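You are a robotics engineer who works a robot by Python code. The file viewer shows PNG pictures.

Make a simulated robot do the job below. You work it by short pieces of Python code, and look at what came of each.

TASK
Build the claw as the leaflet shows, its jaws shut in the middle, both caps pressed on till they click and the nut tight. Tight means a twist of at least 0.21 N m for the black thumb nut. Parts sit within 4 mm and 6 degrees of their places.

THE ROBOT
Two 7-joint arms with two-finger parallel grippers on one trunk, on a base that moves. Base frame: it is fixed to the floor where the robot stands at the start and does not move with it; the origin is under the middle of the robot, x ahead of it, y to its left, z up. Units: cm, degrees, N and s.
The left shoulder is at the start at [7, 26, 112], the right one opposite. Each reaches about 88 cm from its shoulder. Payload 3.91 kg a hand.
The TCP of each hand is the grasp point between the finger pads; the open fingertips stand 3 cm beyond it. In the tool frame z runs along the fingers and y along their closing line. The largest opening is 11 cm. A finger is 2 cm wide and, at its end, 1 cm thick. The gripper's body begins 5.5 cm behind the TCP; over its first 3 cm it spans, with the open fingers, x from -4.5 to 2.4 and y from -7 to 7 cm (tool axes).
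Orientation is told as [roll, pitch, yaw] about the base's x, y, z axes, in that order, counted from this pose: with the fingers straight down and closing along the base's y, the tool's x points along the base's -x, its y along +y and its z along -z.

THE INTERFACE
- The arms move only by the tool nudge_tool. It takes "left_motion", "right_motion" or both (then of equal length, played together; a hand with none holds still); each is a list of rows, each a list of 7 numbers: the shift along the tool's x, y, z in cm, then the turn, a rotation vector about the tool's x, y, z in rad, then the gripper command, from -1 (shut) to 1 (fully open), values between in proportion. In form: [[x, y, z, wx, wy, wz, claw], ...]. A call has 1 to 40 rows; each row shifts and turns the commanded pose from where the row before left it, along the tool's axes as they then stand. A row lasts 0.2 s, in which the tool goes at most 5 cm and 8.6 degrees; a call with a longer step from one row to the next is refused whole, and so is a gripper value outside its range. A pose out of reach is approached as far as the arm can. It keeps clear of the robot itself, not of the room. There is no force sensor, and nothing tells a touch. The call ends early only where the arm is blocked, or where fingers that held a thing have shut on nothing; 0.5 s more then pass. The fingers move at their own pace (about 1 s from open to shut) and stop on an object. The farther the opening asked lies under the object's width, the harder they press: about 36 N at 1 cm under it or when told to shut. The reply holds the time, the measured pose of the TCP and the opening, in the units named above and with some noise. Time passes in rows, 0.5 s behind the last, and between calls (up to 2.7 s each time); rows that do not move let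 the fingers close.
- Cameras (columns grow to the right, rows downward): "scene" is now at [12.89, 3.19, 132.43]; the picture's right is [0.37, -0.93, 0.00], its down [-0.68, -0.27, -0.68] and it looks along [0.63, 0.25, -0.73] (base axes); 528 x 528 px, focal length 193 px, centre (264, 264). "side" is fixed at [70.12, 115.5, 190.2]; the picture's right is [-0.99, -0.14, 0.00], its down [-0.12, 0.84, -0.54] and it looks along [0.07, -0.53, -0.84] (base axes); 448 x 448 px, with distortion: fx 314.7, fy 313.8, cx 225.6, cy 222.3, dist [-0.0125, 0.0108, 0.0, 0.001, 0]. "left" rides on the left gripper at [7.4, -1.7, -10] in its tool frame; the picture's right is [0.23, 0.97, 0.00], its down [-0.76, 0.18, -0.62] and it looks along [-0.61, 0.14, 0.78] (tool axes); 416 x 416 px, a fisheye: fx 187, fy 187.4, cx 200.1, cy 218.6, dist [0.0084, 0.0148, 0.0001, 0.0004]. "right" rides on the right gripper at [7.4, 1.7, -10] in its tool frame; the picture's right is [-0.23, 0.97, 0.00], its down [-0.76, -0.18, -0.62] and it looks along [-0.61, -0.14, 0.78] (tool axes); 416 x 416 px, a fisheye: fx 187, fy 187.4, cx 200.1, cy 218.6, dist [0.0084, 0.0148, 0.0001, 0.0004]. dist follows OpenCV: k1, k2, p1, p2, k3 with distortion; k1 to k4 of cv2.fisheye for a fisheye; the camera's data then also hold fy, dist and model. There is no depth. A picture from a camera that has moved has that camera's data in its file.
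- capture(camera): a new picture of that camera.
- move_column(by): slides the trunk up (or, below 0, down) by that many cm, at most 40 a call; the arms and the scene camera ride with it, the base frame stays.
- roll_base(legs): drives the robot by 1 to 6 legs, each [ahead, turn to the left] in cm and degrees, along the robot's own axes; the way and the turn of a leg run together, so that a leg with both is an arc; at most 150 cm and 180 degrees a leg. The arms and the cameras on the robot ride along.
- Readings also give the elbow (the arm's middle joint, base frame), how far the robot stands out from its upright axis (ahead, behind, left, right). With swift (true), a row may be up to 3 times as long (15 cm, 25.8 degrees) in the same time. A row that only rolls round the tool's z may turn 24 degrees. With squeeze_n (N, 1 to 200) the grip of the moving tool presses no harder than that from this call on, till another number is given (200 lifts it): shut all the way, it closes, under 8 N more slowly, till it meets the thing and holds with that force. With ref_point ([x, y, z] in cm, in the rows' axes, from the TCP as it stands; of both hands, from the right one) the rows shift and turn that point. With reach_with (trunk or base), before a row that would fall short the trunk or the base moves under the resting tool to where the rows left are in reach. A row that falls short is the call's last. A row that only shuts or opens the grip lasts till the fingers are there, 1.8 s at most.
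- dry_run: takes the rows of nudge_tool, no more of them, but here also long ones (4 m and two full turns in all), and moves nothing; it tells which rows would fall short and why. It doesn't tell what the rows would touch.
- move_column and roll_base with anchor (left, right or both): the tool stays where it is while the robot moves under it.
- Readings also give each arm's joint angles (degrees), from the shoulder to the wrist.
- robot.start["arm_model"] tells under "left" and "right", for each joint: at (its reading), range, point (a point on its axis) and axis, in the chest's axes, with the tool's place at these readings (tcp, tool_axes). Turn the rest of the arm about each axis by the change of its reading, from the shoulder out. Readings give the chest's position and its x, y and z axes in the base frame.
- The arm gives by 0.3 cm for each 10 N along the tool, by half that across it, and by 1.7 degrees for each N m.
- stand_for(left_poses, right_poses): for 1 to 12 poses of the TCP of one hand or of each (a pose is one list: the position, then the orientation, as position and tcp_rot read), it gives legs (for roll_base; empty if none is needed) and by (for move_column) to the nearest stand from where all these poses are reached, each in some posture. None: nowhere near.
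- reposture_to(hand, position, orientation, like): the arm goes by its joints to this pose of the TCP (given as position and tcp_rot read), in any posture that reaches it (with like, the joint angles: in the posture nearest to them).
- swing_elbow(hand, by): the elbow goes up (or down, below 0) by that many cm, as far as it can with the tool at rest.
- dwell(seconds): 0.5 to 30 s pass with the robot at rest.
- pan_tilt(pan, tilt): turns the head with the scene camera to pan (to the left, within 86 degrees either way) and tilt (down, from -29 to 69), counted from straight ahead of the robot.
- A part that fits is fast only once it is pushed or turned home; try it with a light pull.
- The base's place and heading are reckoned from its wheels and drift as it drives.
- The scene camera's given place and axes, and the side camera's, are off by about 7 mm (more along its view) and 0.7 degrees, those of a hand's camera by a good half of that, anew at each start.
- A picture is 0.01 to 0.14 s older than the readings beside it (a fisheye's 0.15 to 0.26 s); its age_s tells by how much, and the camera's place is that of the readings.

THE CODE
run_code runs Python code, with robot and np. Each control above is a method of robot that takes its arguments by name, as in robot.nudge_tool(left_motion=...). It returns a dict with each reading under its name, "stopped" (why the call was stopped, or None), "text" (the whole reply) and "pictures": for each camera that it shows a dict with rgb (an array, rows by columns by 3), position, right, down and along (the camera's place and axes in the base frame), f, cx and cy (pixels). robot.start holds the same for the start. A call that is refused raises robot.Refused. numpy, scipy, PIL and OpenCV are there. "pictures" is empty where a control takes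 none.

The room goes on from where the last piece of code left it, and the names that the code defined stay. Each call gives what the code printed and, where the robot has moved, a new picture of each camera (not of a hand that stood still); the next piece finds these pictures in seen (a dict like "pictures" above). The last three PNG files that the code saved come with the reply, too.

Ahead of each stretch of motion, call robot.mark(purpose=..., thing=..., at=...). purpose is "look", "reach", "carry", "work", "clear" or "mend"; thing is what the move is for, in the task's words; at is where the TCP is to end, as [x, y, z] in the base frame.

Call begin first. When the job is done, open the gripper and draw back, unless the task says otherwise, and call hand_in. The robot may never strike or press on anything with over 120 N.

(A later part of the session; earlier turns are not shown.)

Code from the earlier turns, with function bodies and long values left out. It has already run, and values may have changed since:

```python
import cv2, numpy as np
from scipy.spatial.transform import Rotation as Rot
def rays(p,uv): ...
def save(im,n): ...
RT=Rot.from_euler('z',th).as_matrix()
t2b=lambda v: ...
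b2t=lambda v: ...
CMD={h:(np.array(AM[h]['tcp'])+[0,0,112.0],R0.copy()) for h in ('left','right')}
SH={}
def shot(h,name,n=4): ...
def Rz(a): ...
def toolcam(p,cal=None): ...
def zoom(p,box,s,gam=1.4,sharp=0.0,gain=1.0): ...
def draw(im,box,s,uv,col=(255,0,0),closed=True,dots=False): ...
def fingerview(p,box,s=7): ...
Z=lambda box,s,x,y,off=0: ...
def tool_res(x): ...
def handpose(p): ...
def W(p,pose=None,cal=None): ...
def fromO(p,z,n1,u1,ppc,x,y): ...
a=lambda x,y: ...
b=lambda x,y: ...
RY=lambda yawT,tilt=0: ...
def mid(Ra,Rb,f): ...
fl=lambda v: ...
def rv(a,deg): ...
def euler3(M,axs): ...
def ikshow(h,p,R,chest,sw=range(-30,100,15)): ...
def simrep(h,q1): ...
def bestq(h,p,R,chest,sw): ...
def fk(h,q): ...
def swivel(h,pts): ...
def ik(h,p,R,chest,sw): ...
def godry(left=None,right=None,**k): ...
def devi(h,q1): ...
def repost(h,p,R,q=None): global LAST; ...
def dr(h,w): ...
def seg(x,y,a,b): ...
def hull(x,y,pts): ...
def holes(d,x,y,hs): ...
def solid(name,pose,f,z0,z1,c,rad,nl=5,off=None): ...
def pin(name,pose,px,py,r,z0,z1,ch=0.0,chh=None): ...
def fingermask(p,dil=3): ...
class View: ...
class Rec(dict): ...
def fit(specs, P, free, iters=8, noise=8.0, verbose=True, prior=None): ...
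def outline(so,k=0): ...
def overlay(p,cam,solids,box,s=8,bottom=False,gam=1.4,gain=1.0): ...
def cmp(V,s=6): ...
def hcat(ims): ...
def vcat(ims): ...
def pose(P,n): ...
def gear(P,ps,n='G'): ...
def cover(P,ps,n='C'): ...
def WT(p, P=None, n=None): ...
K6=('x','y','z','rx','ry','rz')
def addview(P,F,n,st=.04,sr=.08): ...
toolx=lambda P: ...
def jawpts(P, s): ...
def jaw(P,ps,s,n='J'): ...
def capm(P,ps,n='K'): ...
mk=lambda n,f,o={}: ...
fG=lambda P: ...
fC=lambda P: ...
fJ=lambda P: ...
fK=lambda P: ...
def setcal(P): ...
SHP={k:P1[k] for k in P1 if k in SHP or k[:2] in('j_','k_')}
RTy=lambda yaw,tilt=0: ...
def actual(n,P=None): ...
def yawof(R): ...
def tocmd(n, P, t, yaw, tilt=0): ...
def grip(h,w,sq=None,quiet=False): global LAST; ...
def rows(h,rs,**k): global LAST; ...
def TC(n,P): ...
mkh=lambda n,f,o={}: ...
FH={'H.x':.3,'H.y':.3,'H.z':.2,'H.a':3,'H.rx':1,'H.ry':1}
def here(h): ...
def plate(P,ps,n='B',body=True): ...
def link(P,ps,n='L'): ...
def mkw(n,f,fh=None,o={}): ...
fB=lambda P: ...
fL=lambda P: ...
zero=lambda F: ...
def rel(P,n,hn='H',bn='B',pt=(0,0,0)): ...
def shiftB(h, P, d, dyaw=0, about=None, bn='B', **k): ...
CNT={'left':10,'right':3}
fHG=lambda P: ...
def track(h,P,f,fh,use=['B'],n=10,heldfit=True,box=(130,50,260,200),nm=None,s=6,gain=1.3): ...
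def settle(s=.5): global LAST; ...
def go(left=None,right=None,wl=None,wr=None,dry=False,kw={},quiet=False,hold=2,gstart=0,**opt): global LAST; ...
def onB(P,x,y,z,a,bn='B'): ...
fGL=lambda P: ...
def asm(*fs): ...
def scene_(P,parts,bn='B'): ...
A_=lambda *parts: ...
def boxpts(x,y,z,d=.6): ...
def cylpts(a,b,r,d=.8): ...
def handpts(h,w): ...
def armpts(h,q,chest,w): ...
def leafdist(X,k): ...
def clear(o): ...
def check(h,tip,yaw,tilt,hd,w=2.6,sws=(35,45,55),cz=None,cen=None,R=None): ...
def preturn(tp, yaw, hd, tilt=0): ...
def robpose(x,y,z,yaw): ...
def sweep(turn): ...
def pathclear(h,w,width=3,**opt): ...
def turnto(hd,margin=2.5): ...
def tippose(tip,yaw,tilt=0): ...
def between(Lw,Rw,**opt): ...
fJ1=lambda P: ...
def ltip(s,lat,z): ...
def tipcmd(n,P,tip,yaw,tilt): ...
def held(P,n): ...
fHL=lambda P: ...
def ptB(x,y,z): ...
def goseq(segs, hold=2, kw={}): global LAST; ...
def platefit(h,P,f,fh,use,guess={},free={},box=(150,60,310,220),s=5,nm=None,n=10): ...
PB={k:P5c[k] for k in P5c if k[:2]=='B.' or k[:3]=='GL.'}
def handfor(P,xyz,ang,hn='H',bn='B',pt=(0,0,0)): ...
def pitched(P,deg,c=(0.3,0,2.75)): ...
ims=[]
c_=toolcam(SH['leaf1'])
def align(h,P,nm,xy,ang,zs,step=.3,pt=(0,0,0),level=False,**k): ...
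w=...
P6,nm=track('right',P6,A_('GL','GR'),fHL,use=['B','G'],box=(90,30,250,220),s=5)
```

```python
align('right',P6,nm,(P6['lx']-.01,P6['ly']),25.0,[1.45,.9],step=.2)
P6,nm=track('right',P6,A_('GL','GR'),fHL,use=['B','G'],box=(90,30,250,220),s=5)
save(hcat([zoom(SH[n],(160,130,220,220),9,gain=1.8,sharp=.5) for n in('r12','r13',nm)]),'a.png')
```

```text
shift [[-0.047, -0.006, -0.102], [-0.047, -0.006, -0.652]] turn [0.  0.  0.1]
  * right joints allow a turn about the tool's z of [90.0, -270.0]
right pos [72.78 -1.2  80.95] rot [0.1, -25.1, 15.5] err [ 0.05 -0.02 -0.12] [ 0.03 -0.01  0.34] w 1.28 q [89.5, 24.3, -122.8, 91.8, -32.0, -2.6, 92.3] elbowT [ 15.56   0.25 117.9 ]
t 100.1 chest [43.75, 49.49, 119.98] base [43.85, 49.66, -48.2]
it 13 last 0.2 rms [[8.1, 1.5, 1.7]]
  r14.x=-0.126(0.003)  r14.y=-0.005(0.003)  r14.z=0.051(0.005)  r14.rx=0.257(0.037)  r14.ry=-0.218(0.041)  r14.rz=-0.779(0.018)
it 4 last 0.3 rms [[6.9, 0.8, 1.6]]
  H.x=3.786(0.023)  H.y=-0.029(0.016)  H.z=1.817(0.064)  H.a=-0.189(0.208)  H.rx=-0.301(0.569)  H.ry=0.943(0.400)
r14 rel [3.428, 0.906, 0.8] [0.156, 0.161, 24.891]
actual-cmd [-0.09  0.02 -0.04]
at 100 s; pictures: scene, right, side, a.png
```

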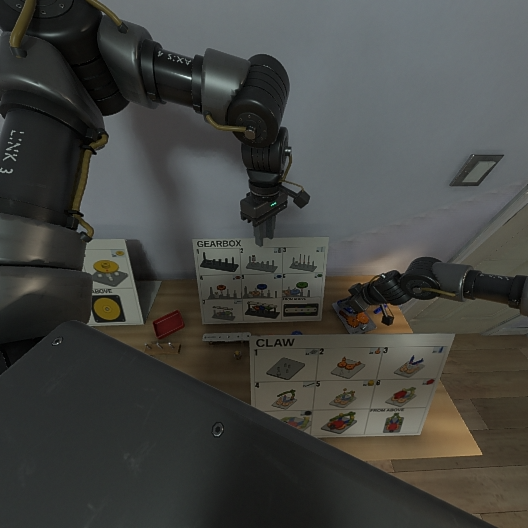

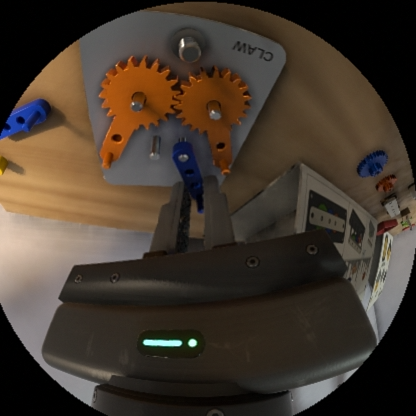

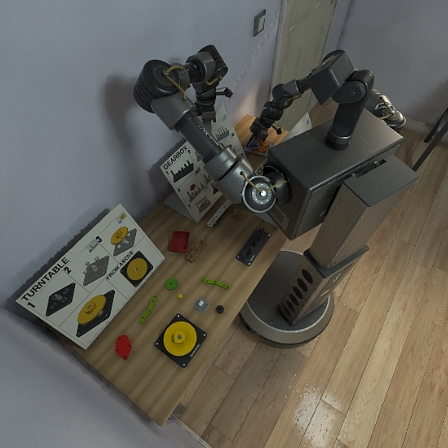

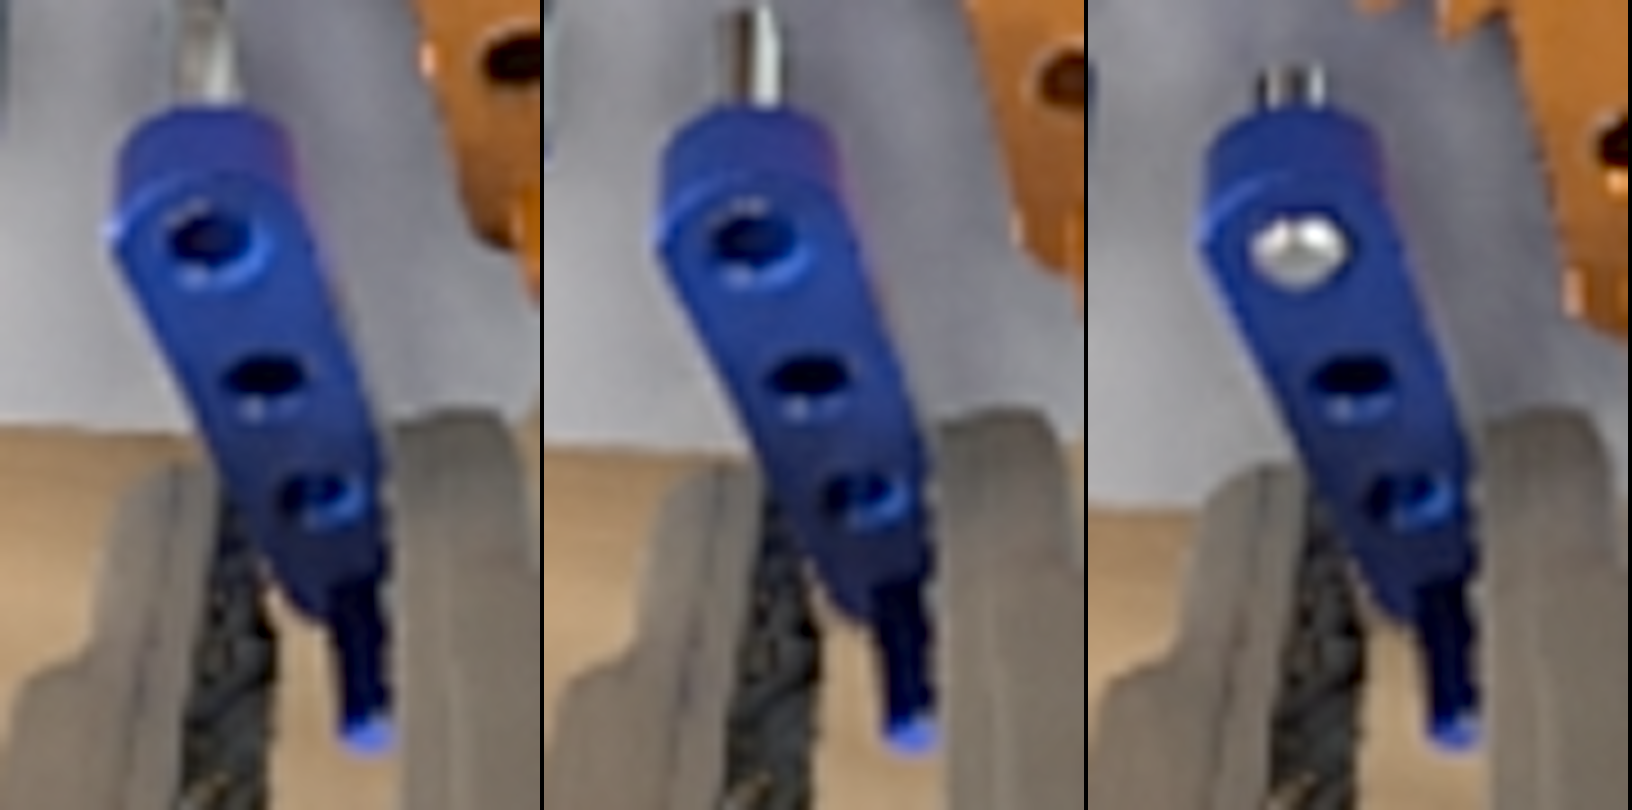

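```python
P6.update({'H.x':3.80,'H.y':-.02,'H.z':1.86})
w=align('right',P6,nm,(P6['lx'],P6['ly']),25.0,[.06],plan=True)
goseq([dict(right=w,n=3),dict(right=w,n=2),dict(right=w,n=3,wr=1.85)],hold=0)
for k in('LL','LR'): P6.update({k+'.x':0,k+'.y':0,k+'.z':0,k+'.a':25 if k=='LL' else -26})
P6,nm=platefit('right',P6,A_('GL','GR','LL'),None,None,{},{'GL.a':3,'GR.a':3,'LL.a':3,'LL.z':.1},box=(90,30,250,230))
```

```text
shift [[-0.012, -0.008, -0.771]] turn [0.   0.   0.11]
  * right joints allow a turn about the tool's z of [90.0, -270.0]
right pos [72.71 -1.09 80.12] rot [0.1, -25.2, 15.6] err [-0.01  0.1  -0.18] [ 0.06 -0.11  0.33] w 1.88 q [88.5, 24.2, -122.8, 91.1, -31.4, -2.8, 91.5] elbowT [ 15.7    0.46 117.09]
t 102.0 chest [43.74, 49.48, 119.98] base [43.85, 49.66, -48.2]
it 13 last 0.3 rms [[8.7, 1.5, 1.8]]
  B.x=34.378(0.004)  B.y=16.588(0.005)  B.a=17.161(0.048)  B.z=76.880(0.005)  GL.a=24.736(0.055)  GR.a=-26.112(0.038)  LL.a=25.109(0.086)  LL.z=-0.028(0.009)  r15.x=0.000(0.001)  r15.y=0.000(0.001)  r15.z=0.000(0.001)  r15.rx=0.265(0.035)  r15.ry=-0.111(0.039)  r15.rz=0.316(0.045)
at 102 s; pictures: scene, right, side, a.png
```

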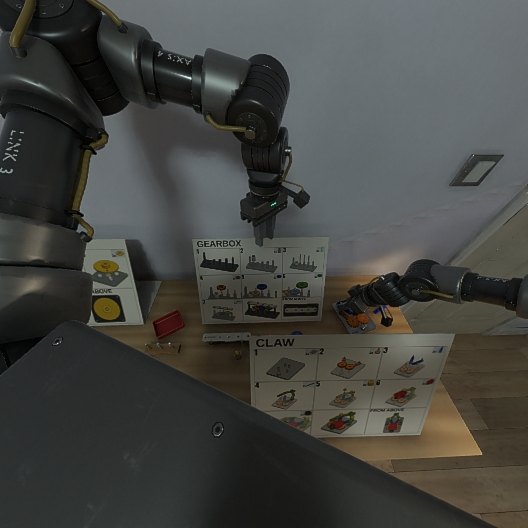

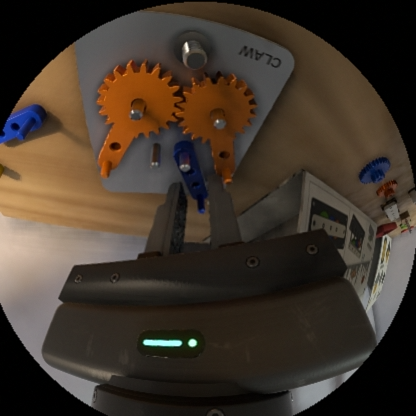

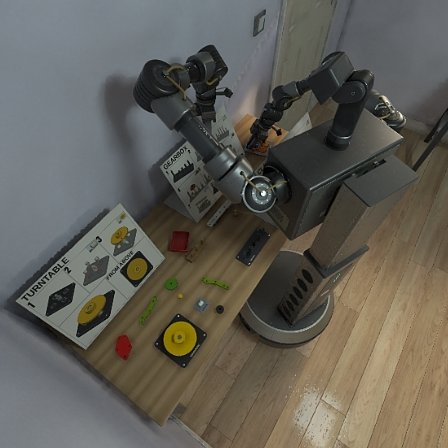

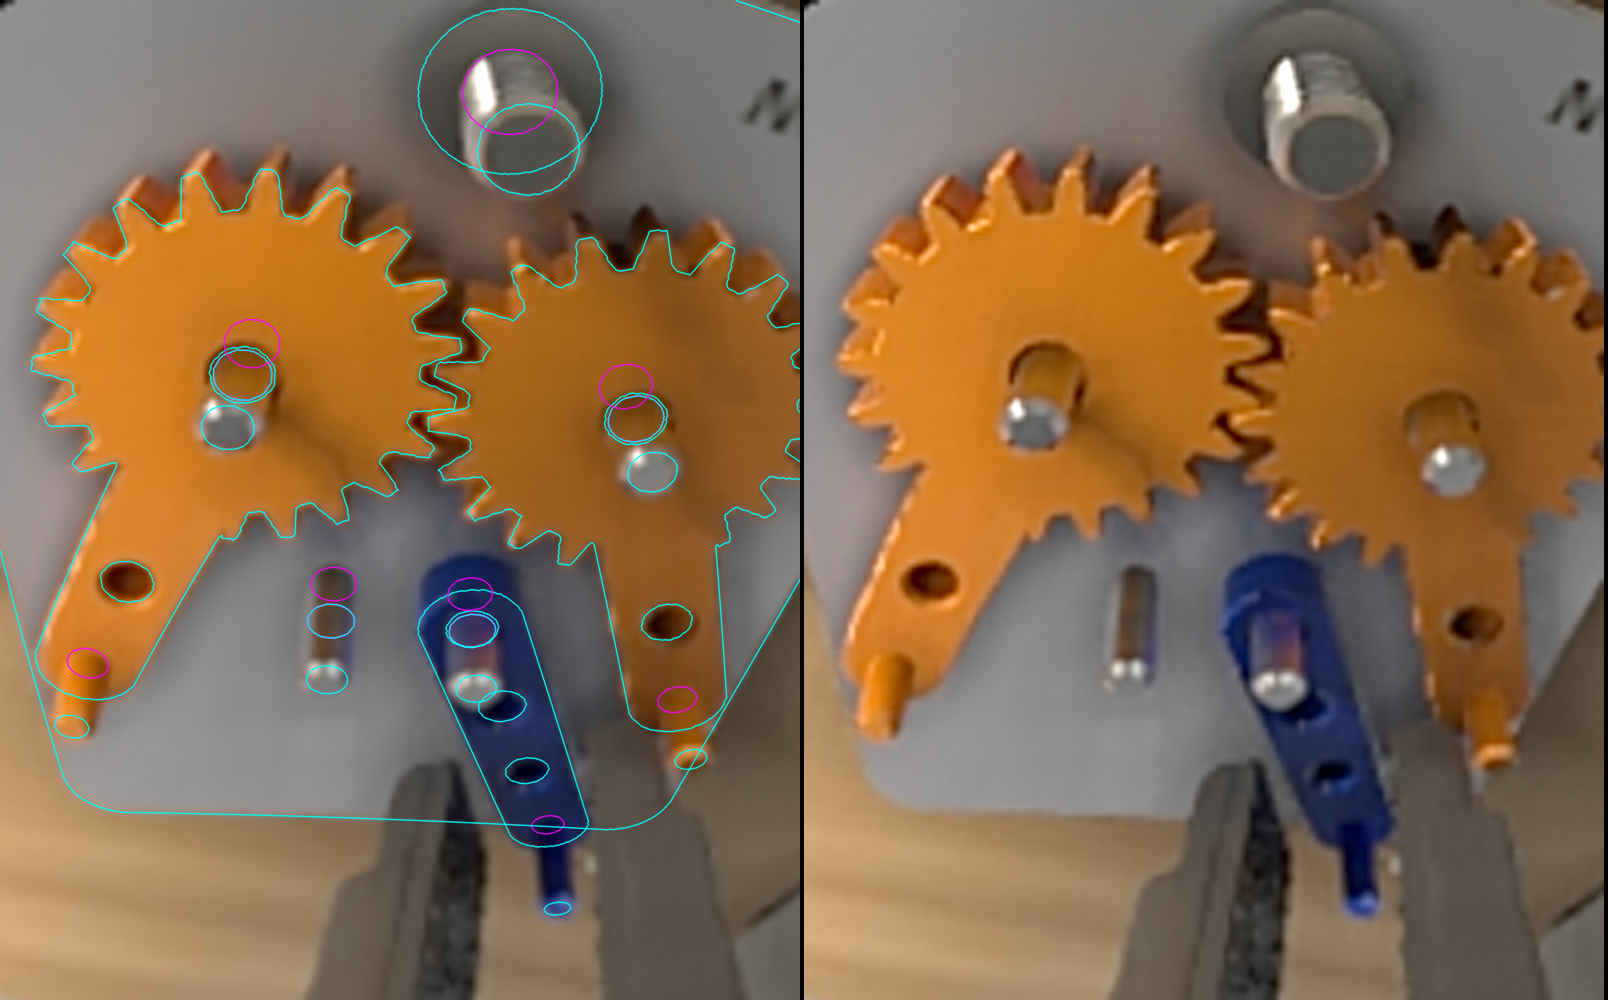

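```python
PB.update({k:P6[k] for k in P6 if k[:2]=='B.' or k[:3] in('GL.','GR.','LL.','LR.')});PB['LL.z']=0;PB['GL.a']=24.9;PB['B.a']=16.9
P7={**SHP,**PB,'tz':76.25,'L.x':40.0,'L.y':4.2,'L.a':118,'K.x':44.1,'K.y':3.2}
P7.update({k:P6[k] for k in P6 if k[:4]=='r10.'})
P7,V=fit([mk('r10',fL),mk('r10',fK)],P7,{'L.x':1,'L.y':1,'L.a':3,'K.x':1,'K.y':1},iters=15)
tL,RL_=pose(P7,'L');aL=P7['L.a']
p0,R_=CMD['right']
R1=[(p0+[0,0,3.0],R_)];R2=[tippose([40.5,18,83.5],60,-18),tippose(ltip(3.95,0,84),aL-8,-2),tippose(ltip(3.95,0,79.6),aL,0)]
print(pathclear('right',R1+R2,3))
robot.mark(purpose='reach',thing='second blue link',at=fl(R2[-1][0]))
goseq([dict(right=R1,n=3),dict(right=R2,wr=2.8,step=3.5,rnd=3)])
r16=shot('right','r16',10);CNT['right']=16
F={'L.x':1,'L.y':1,'L.a':3,'K.x':1,'K.y':1,'tz':.1};addview(P7,F,'r16',.15,.2)
specs=[mk('r16',A_('GL','GR','LL')),mk('r16',fL),mk('r16',fK),mk('r10',fL),mk('r10',fK)]
P7,V=fit(specs,P7,F,iters=20)
save(hcat([overlay(p,*b(P7),v.box,6) for (p,b,o),v in zip(specs,V)][:3]),'a.png')
```

```text
it 4 last 0.2 rms [[6.9, 1.4, 2.3], [9.2, 1.5, 3.5]]
  L.x=40.054(0.006)  L.y=4.220(0.005)  L.a=118.417(0.121)  K.x=44.097(0.013)  K.y=3.155(0.010)
fing:5.7g body:6.1g flange:10.1g cam:8.6t j6:8.0c j5:5.8c
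  * right joints allow a turn about the tool's z of [180.0, -190.0]
right pos [ 66.18 -11.79  82.51] rot [0.1, 0.0, 91.7] err [ 0.12 -0.01 -0.09] [-0.    0.1  -0.02] w 2.78 q [93.1, 19.3, -124.3, 72.1, -58.9, 12.6, 5.2] elbowT [ 17.63   2.74 120.  ]
t 105.6 chest [43.79, 49.73, 119.74] base [43.85, 49.66, -48.2]
it 13 last 0.2 rms [[8.2, 2.3, 2.7], [7.4, 1.4, 2.1], [8.0, 1.4, 2.9], [6.7, 1.4, 2.5], [8.3, 1.5, 3.7]]
  L.x=40.174(0.009)  L.y=4.119(0.007)  L.a=118.378(0.090)  K.x=44.302(0.013)  K.y=2.915(0.010)  tz=76.060(0.010)  r16.x=-0.283(0.014)  r16.y=0.014(0.020)  r16.z=-0.094(0.018)  r16.rx=-0.088(0.129)  r16.ry=-0.025(0.123)  r16.rz=-0.372(0.059)
at 106 s; pictures: scene, right, side, a.png
```

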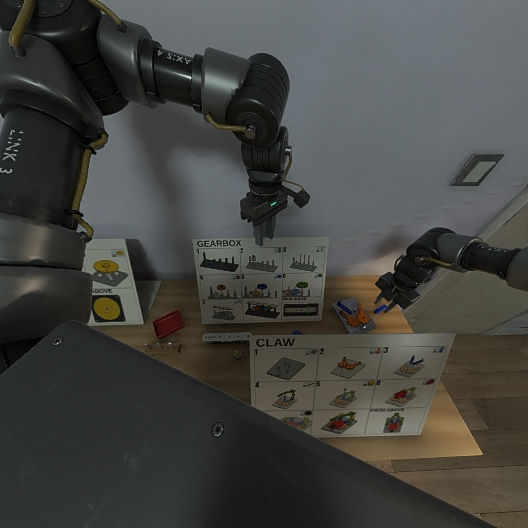

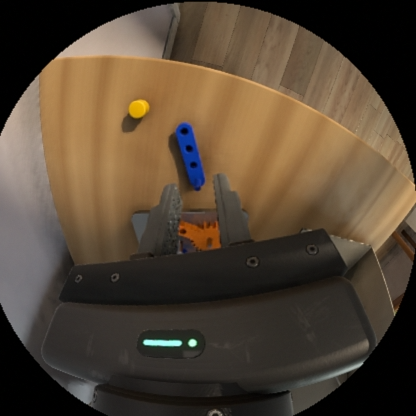

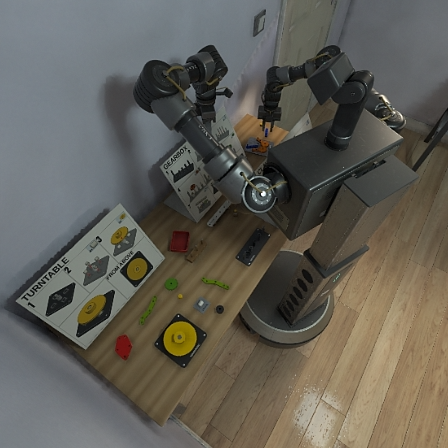

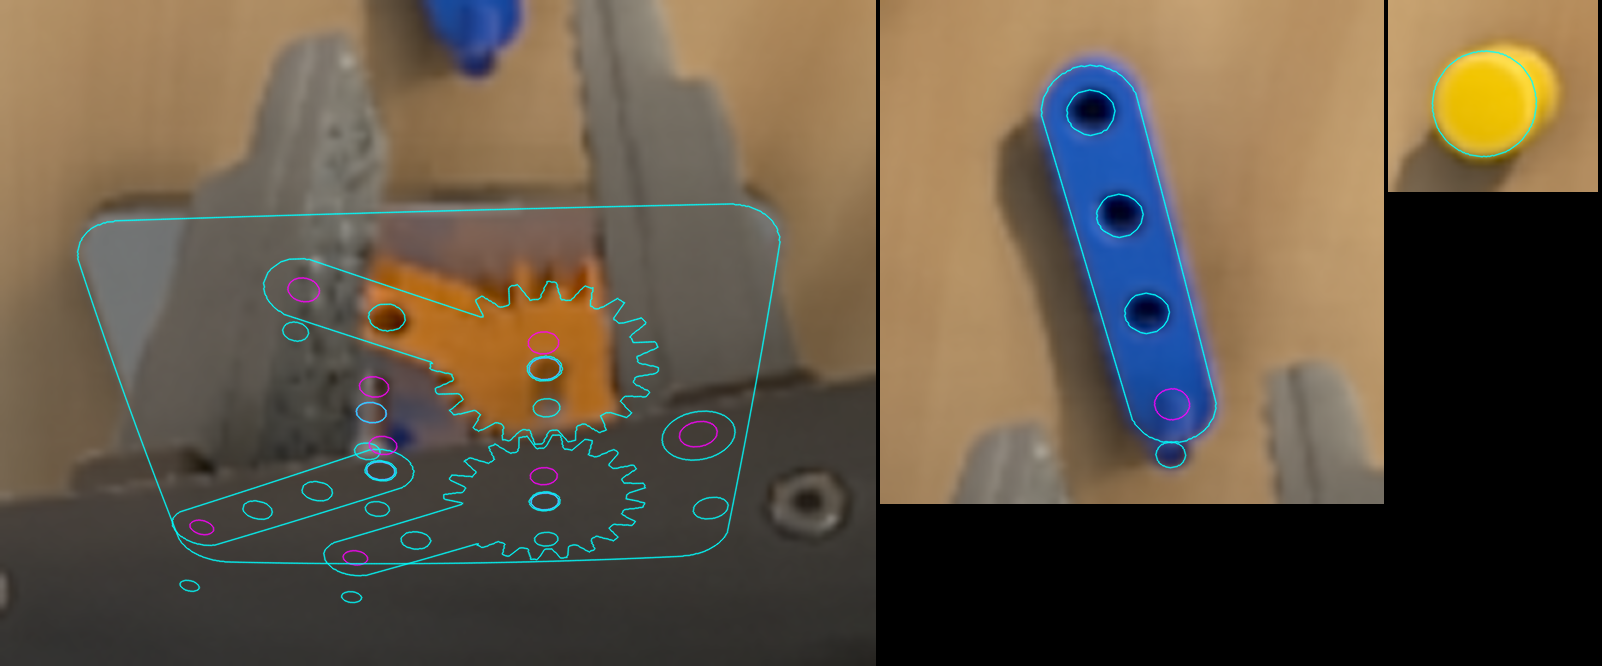

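```python
SHP['b_T']=.8;P7['b_T']=.8
tL,RL_=pose(P7,'L');aL=P7['L.a']
w=[tipcmd('r16',P7,ltip(3.85,0,P7['tz']+.12),aL,0)]
robot.mark(purpose='reach',thing='second blue link',at=fl(w[0][0]))
godry(right=w,step=1.5)
r17=shot('right','r17',10);CNT['right']=17
F={};addview(P7,F,'r17',.15,.2)
P7.update({'r17.'+k:P7['r16.'+k] for k in K6})
specs=[mk('r17',A_('GL','GR','LL')),mk('r17',fL),mk('r17',fK)]
P7,V=fit(specs,P7,F,iters=20)
ta,Ra=actual('r17',P7);print('tip in part frame',RL_.T@(ta+3*Ra[:,2]-tL),yawof(Ra)-aL)
save(hcat([overlay(p,*b(P7),v.box,6) for (p,b,o),v in zip(specs,V)][:3]),'a.png')
```

```text
* right joints allow a turn about the tool's z of [190.0, -180.0]
right pos [ 66.04 -12.08  79.27] rot [0.2, -0.1, 92.2] err [-0.15  0.04 -0.11] [0.09 0.2  0.1 ] w 2.78 q [89.5, 18.0, -125.3, 67.7, -56.7, 12.3, 2.9] elbowT [ 18.1    3.44 117.67]
t 106.9 chest [43.78, 49.7, 119.73] base [43.85, 49.66, -48.2]
it 10 last 0.2 rms [[4.7, 0.7, 0.6], [6.1, 1.4, 2.4], [6.8, 1.2, 2.5]]
  r17.x=-0.228(0.006)  r17.y=0.106(0.007)  r17.z=0.009(0.011)  r17.rx=-0.034(0.107)  r17.ry=-0.188(0.129)  r17.rz=-0.377(0.057)
tip in part frame [3.89 0.08 0.2 ] 0.07060760636127839
at 107 s; pictures: scene, right, side, a.png
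```

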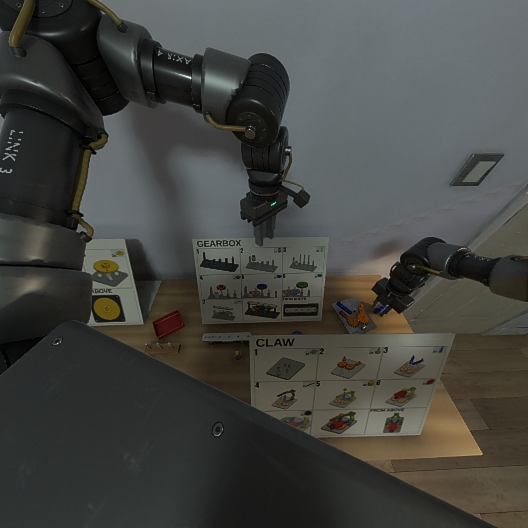

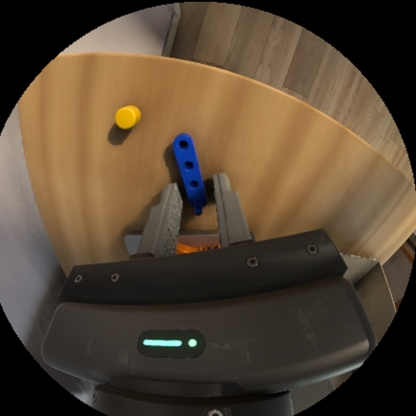

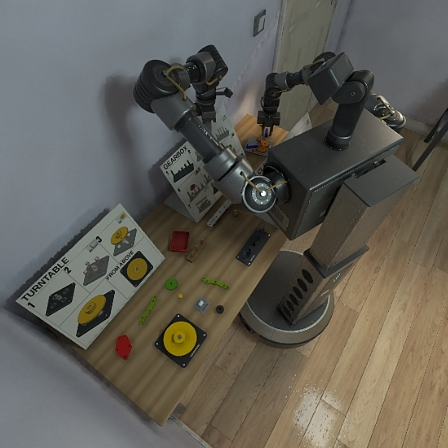

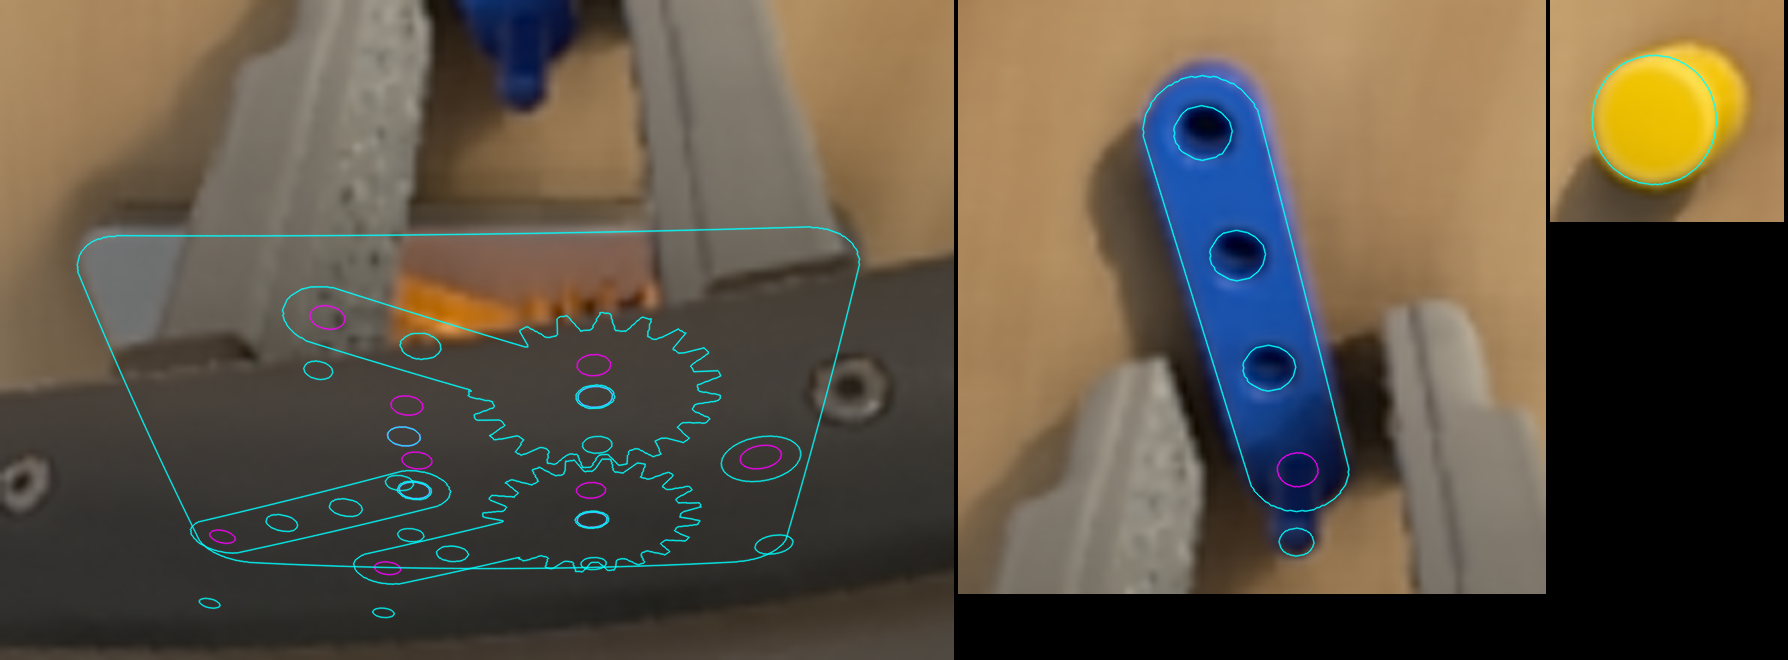

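```python
godry(right=[(CMD['right'][0]+RT@(RL_@[0,-.05,-.1]),CMD['right'][1])],wr=0,hold=4,kw=dict(squeeze_n=30))
r18=shot('right','r18',10);CNT['right']=18
HL={**SHP,'H.x':3.89,'H.y':0,'H.z':3.1,'H.a':0,'H.rx':0,'H.ry':0}
HL,V=fit([mkh('r18',fHL)],HL,{**FH,'H.z':.05,'H.rx':.2,'H.ry':.2},iters=20)
P8={**SHP,**PB,**{k:HL[k] for k in FH},'H.rx':0,'H.ry':0}
tg,yw=handfor(P8,[P8['lx'],-P8['ly'],2.25],-26)
p0,R_=CMD['right']
R2=[(p0+[0,0,6],R_),(t2b([40,11,87]),RY(55)),(t2b(tg+[.15,0,4]),RY(yw))];R3=[(t2b(tg+[.15,0,0]),RY(yw))]
print(pathclear('right',R2+R3,1.3,rnd=3))
robot.mark(purpose='carry',thing='second blue link',at=fl(R3[-1][0]))
goseq([dict(right=R2,step=3.5,rnd=3,astep=8.2),dict(right=R3,step=1.6)])
P8,nm=track('right',P8,A_('GL','GR','LL'),fHL,use=['B','G'],box=(130,50,290,230),s=5)
```

```text
* right joints allow a turn about the tool's z of [190.0, -180.0]
right pos [ 66.23 -11.96  79.25] rot [0.2, 0.0, 92.2] err [-0.01  0.16 -0.03] [-0.01  0.2   0.1 ] w 1.3 q [89.4, 17.9, -125.3, 67.6, -56.7, 12.3, 3.0] elbowT [ 18.02   3.52 117.91]
t 108.0 chest [43.79, 49.71, 119.73] base [43.85, 49.66, -48.2]
it 4 last 0.2 rms [[7.0, 1.9, 3.4]]
  H.x=3.888(0.010)  H.y=0.007(0.006)  H.z=3.137(0.025)  H.a=-0.495(0.145)  H.rx=0.085(0.186)  H.ry=0.111(0.189)
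fing:10.5g body:7.0g flange:9.7g cam:11.0g j6:8.5g j5:8.8w
  * right joints allow a turn about the tool's z of [50.0, -320.0]
right pos [73.12 -5.86 82.14] rot [-0.2, 0.2, -35.2] err [-0.04  0.04 -0.13] [-0.05  0.28  0.11] w 1.3 q [87.8, 9.7, -113.1, 64.1, -68.0, 8.0, 133.0] elbowT [ 20.99   8.28 117.32]
t 113.1 chest [43.74, 49.72, 119.74] base [43.85, 49.66, -48.2]
it 5 last 0.1 rms [[5.5, 1.2, 1.3]]
  r19.x=-0.040(0.005)  r19.y=0.060(0.007)  r19.z=-0.028(0.009)  r19.rx=-0.130(0.070)  r19.ry=0.035(0.060)  r19.rz=0.083(0.023)
it 2 last 0.2 rms [[2.8, 0.6, 1.1]]
  H.x=3.892(0.023)  H.y=-0.009(0.011)  H.z=3.130(0.051)  H.a=-0.057(0.250)  H.rx=0.121(0.493)  H.ry=-0.118(0.587)
r19 rel [3.495, -0.886, 2.095] [-0.345, 0.177, -25.832]
actual-cmd [-0.04  0.06 -0.17]
at 113 s; pictures: scene, right, side, a.png
```

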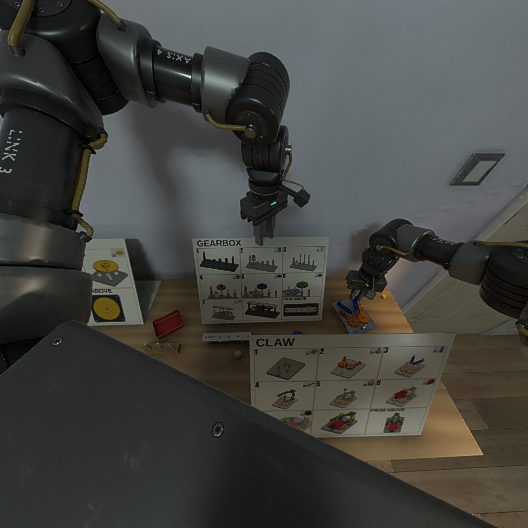

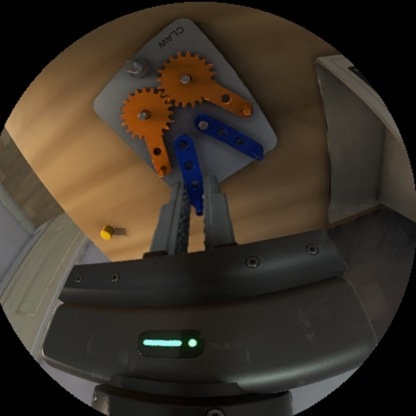

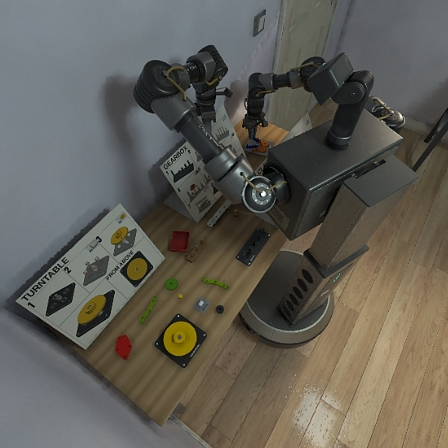

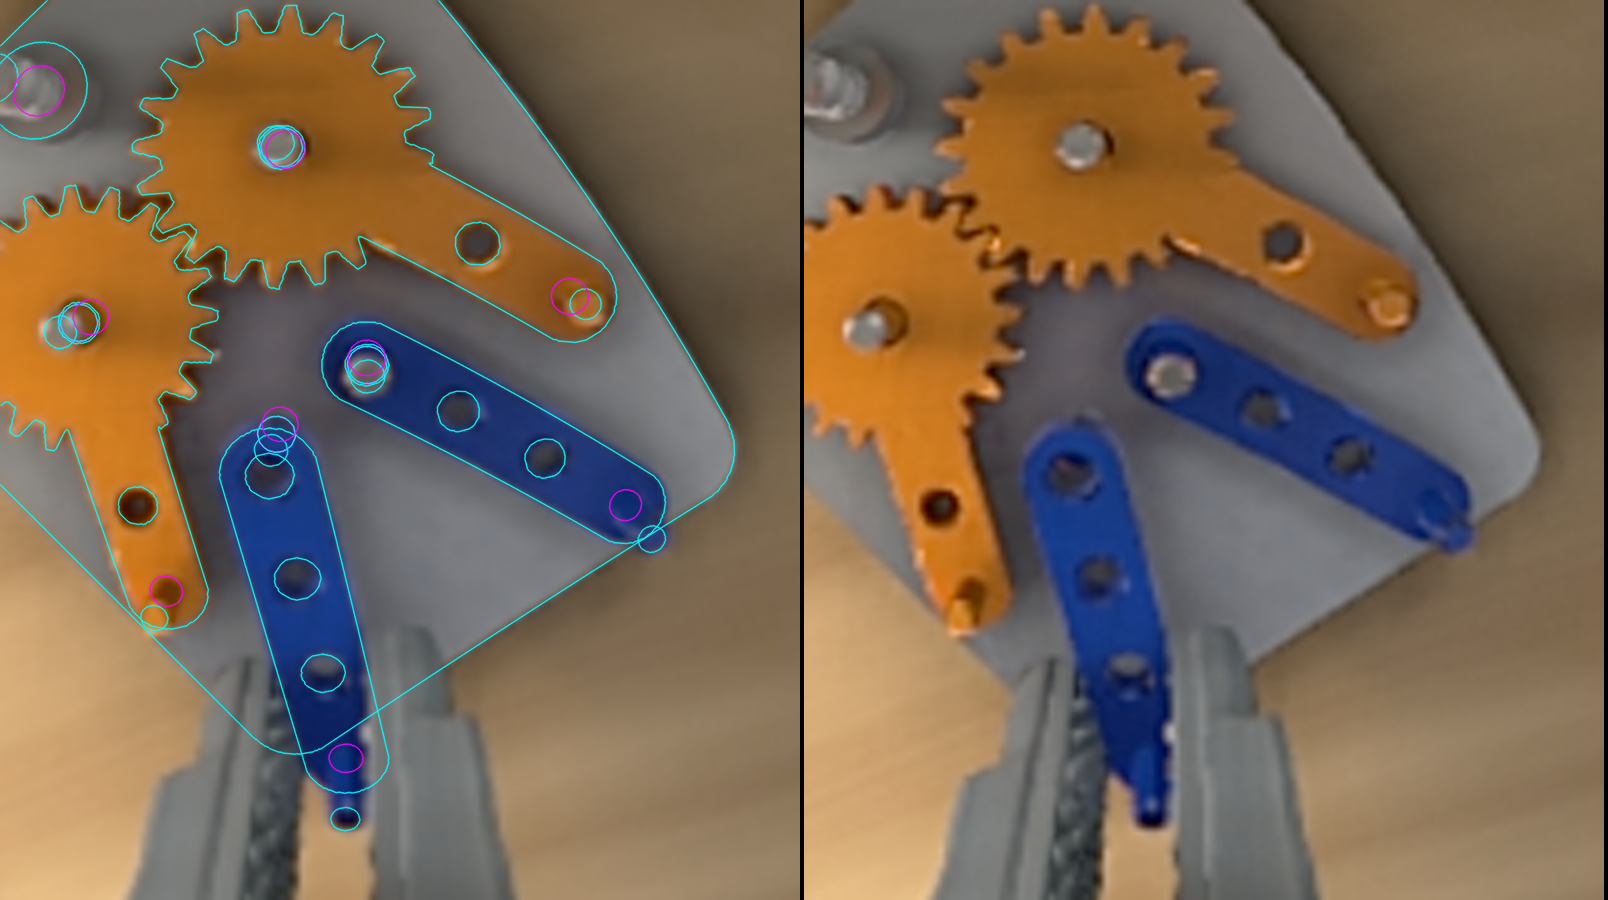

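```python
P8.update({'H.y':-.003,'H.a':-.15})
f8=A_('GL','GR','LL')
align('right',P8,nm,(P8['lx'],-P8['ly']),-26,[1.95,1.7],step=.2)
P8,nm=track('right',P8,f8,fHL,use=['B','G'],box=(130,50,290,230),s=5)
r_,e_=rel(P8,nm)
if np.hypot(r_[0]-P8['lx'],r_[1]+P8['ly'])<.07:
    align('right',P8,nm,(P8['lx'],-P8['ly']),-26,[r_[2]-.05,.85],step=.25)
    P8,nm=track('right',P8,f8,fHL,use=['B','G'],box=(130,50,290,230),s=5)
```

```text
shift [[-0.1, 0.005, -0.145], [-0.1, 0.005, -0.395]] turn [ 0.    0.   -0.51]
  * right joints allow a turn about the tool's z of [50.0, -320.0]
right pos [73.06 -5.86 81.73] rot [-0.1, 0.3, -35.7] err [ 0.02  0.05 -0.14] [0.09 0.3  0.12] w 1.3 q [87.4, 9.9, -113.0, 63.9, -67.8, 7.7, 133.3] elbowT [ 21.04   8.39 116.97]
t 114.5 chest [43.73, 49.71, 119.74] base [43.85, 49.66, -48.2]
it 7 last 0.1 rms [[5.5, 1.1, 1.3]]
  r20.x=-0.086(0.005)  r20.y=-0.002(0.006)  r20.z=-0.063(0.008)  r20.rx=-0.264(0.069)  r20.ry=-0.090(0.061)  r20.rz=0.050(0.022)
it 1 last 0.2 rms [[2.6, 0.6, 1.2]]
  H.x=3.896(0.023)  H.y=-0.012(0.012)  H.z=3.100(0.055)  H.a=-0.043(0.272)  H.rx=0.064(0.500)  H.ry=0.216(0.626)
r20 rel [3.328, -0.892, 1.694] [-0.381, 0.08, -25.987]
actual-cmd [-0.1   0.05 -0.17]
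shift [[0.062, 0.001, -0.05], [0.062, 0.001, -0.844]] turn [ 0.    0.   -0.01]
  * right joints allow a turn about the tool's z of [50.0, -320.0]
right pos [72.96 -5.92 80.88] rot [-0.2, 0.2, -35.5] err [-0.14 -0.   -0.15] [-0.05  0.28  0.33] w 1.3 q [86.5, 9.5, -113.3, 62.8, -67.2, 7.5, 132.7] elbowT [ 21.27   8.78 116.24]
t 116.0 chest [43.72, 49.71, 119.74] base [43.85, 49.66, -48.2]
it 6 last 0.1 rms [[5.3, 1.1, 1.2]]
  r21.x=0.045(0.004)  r21.y=0.070(0.005)  r21.z=0.024(0.007)  r21.rx=-0.224(0.061)  r21.ry=-0.035(0.057)  r21.rz=0.019(0.021)
it 2 last 0.3 rms [[3.7, 0.7, 1.3]]
  H.x=3.900(0.025)  H.y=-0.017(0.012)  H.z=3.096(0.059)  H.a=0.004(0.258)  H.rx=-0.108(0.549)  H.ry=0.056(0.651)
r21 rel [3.414, -0.903, 0.88] [-0.391, 0.132, -25.933]
actual-cmd [-0.07  0.05 -0.14]
at 116 s; pictures: scene, right, side, a.png
```

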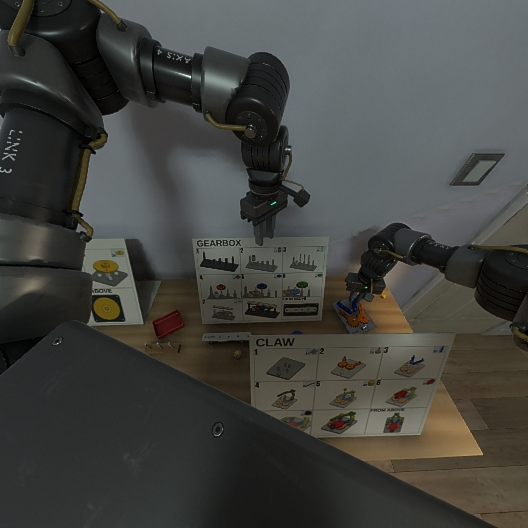

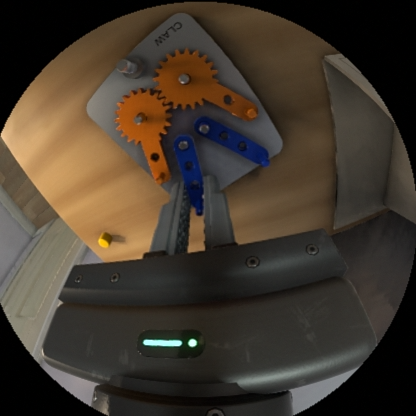

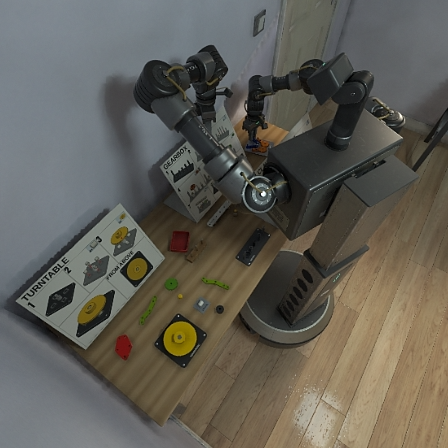

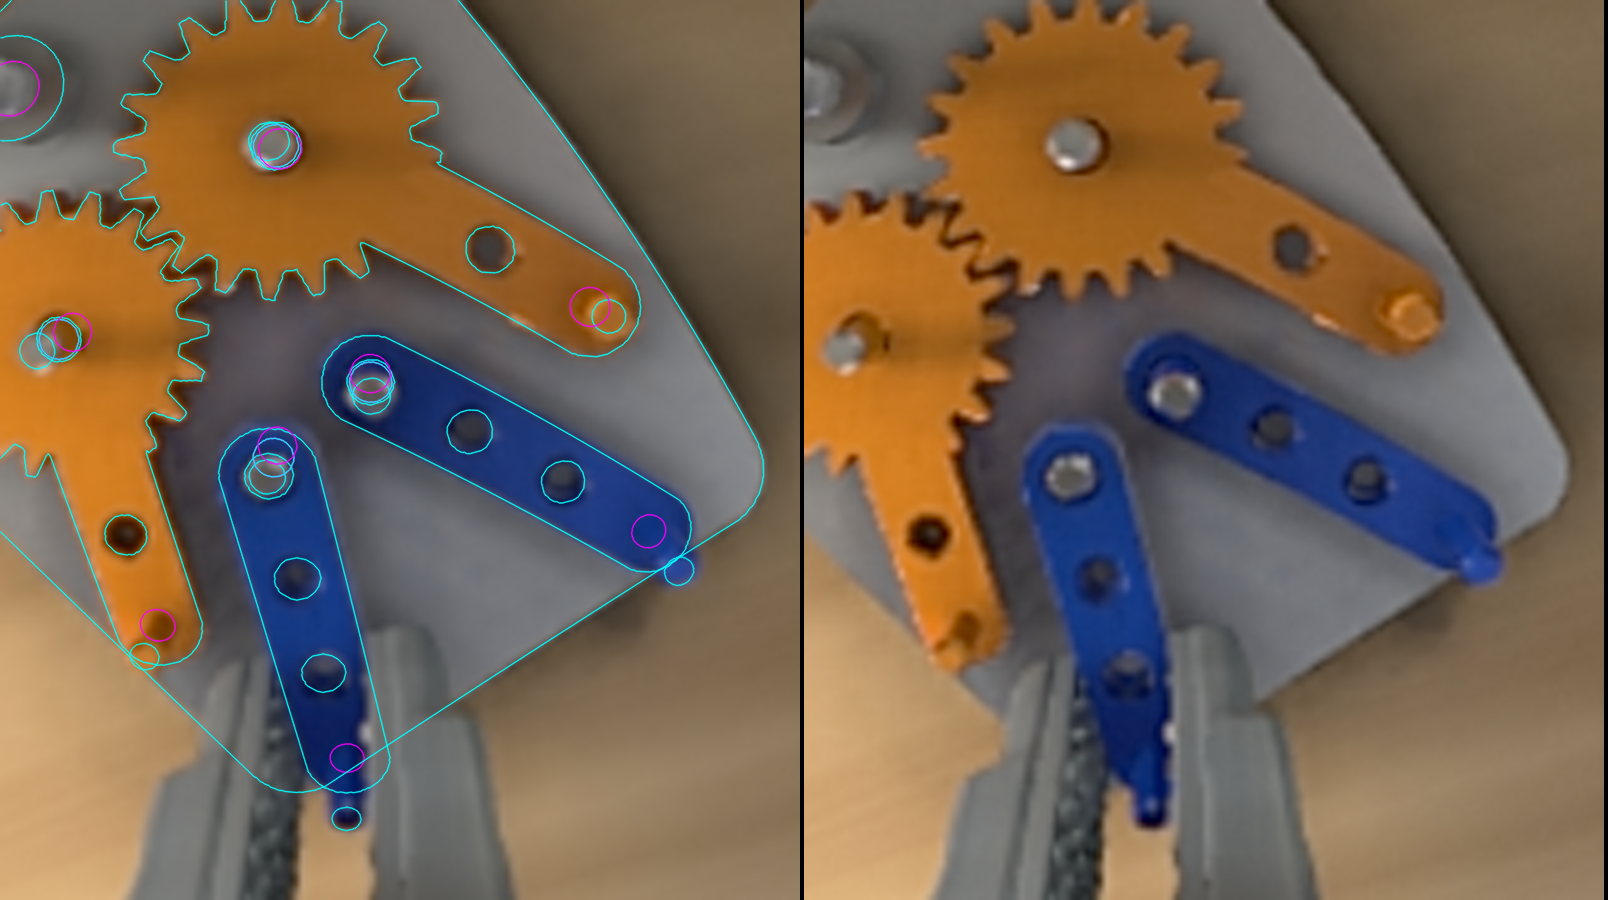

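```python
w=align('right',P8,nm,(P8['lx'],-P8['ly']),-26.1,[.06],plan=True)
goseq([dict(right=w,n=3),dict(right=w,n=2),dict(right=w,n=3,wr=1.85)],hold=0)
f9=A_('GL','GR','LL','LR')
P8,nm=platefit('right',P8,f9,None,None,{},{'GL.a':3,'GR.a':3,'LL.a':3,'LR.a':3,'LR.z':.1},box=(110,40,290,230),s=4.5)
F={k:1 for k in('GL.a','GR.a','LL.a','LR.a')};F.update({k:.05 for k in('lx','ly','sx','g_L','l_w','g_aw','g_pl','l_pl','g_pr','l_pr','b_sr','b_x0','b_x1','b_hw','g_T','l_T','g_rt','g_rr','g_h2','b_ph','b_dh')});F['b_sh']=.2;F['g_.ph']=.5
for n in('r12','r13'): P8.update({n+'.'+k:P6[n+'.'+k] for k in K6})
for n in('r19','r21',nm): addview(P8,F,n,.2,.2)
Q,V=fit([mkw('r19',f8,fHL,dict(use=['B','G','L'])),mkw('r21',f8,fHL,dict(use=['B','G','L'])),mkw(nm,f9)],P8,{k:v for k,v in F.items() if k[0]=='r'},iters=15)
Q,V=fit([mkw('r19',f8,fHL,dict(use=['B','G','L'])),mkw('r21',f8,fHL,dict(use=['B','G','L'])),mkw(nm,f9)],Q,F,iters=8)
```

```text
shift [[-0.024, 0.012, -0.82]] turn [ 0.    0.   -0.17]
  * right joints allow a turn about the tool's z of [50.0, -320.0]
right pos [73.02 -5.88 80.13] rot [-0.2, 0.3, -35.6] err [-0.05  0.03 -0.08] [0.01 0.36 0.4 ] w 1.9 q [85.6, 9.1, -113.6, 61.8, -66.7, 7.3, 132.2] elbowT [ 21.01   8.77 115.49]
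t 118.1 chest [43.73, 49.72, 119.74] base [43.85, 49.66, -48.2]
it 4 last 0.2 rms [[5.8, 1.2, 1.5]]
  B.x=34.376(0.003)  B.y=16.585(0.011)  B.a=16.775(0.085)  B.z=76.899(0.007)  GL.a=24.881(0.059)  GR.a=-26.141(0.048)  LL.a=25.798(0.091)  LR.a=-25.878(0.093)  LR.z=0.056(0.014)  r22.x=0.000(0.001)  r22.y=0.000(0.001)  r22.z=0.000(0.001)  r22.rx=-0.269(0.052)  r22.ry=0.004(0.053)  r22.rz=-0.005(0.082)
it 4 last 0.2 rms [[5.4, 1.2, 1.3], [5.2, 1.1, 1.2], [5.7, 1.2, 1.4]]
  r19.x=-0.049(0.006)  r19.y=0.077(0.008)  r19.z=-0.006(0.009)  r19.rx=-0.402(0.080)  r19.ry=-0.008(0.067)  r19.rz=0.048(0.022)  r21.x=0.041(0.004)  r21.y=0.080(0.005)  r21.z=0.047(0.008)  r21.rx=-0.497(0.065)  r21.ry=-0.033(0.060)  r21.rz=-0.038(0.021)  r22.x=0.002(0.003)  r22.y=0.011(0.004)  r22.z=0.000(0.006)  r22.rx=-0.437(0.056)  r22.ry=0.030(0.054)  r22.rz=0.005(0.018)
it 5 last 0.2 rms [[5.3, 1.1, 1.2], [5.0, 1.0, 1.1], [5.6, 1.1, 1.4]]
  GL.a=25.111(0.042)  GR.a=-25.875(0.040)  LL.a=25.656(0.073)  LR.a=-25.558(0.102)  lx=3.401(0.005)  ly=0.907(0.004)  sx=-3.059(0.006)  g_L=4.787(0.006)  l_w=0.688(0.003)  g_aw=0.696(0.002)  g_pl=1.126(0.018)  l_pl=1.537(0.017)  g_pr=0.291(0.005)  l_pr=0.292(0.007)  b_sr=0.379(0.004)  b_x0=-4.339(0.006)  b_x1=8.748(0.009)  b_hw=5.274(0.004)  g_T=0.788(0.010)  l_T=0.760(0.013)  g_rt=2.156(0.002)  g_rr=1.751(0.002)  g_h2=3.167(0.004)  b_ph=1.808(0.018)  b_dh=0.843(0.032)  b_sh=2.686(0.031)  g_.ph=4.557(0.039)  r19.x=-0.042(0.006)  r19.y=0.084(0.009)  r19.z=0.100(0.015)  r19.rx=-0.251(0.084)  r19.ry=0.016(0.073)  r19.rz=0.107(0.025)  r21.x=0.044(0.005)  r21.y=0.089(0.006)  r21.z=0.149(0.013)  r21.rx=-0.357(0.071)  r21.ry=-0.034(0.070)  r21.rz=0.034(0.024)  r22.x=0.004(0.003)  r22.y=0.019(0.005)  r22.z=0.102(0.012)  r22.rx=-0.253(0.064)  r22.ry=0.010(0.065)  r22.rz=0.073(0.021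)
at 118 s; pictures: scene, right, side, a.png
```

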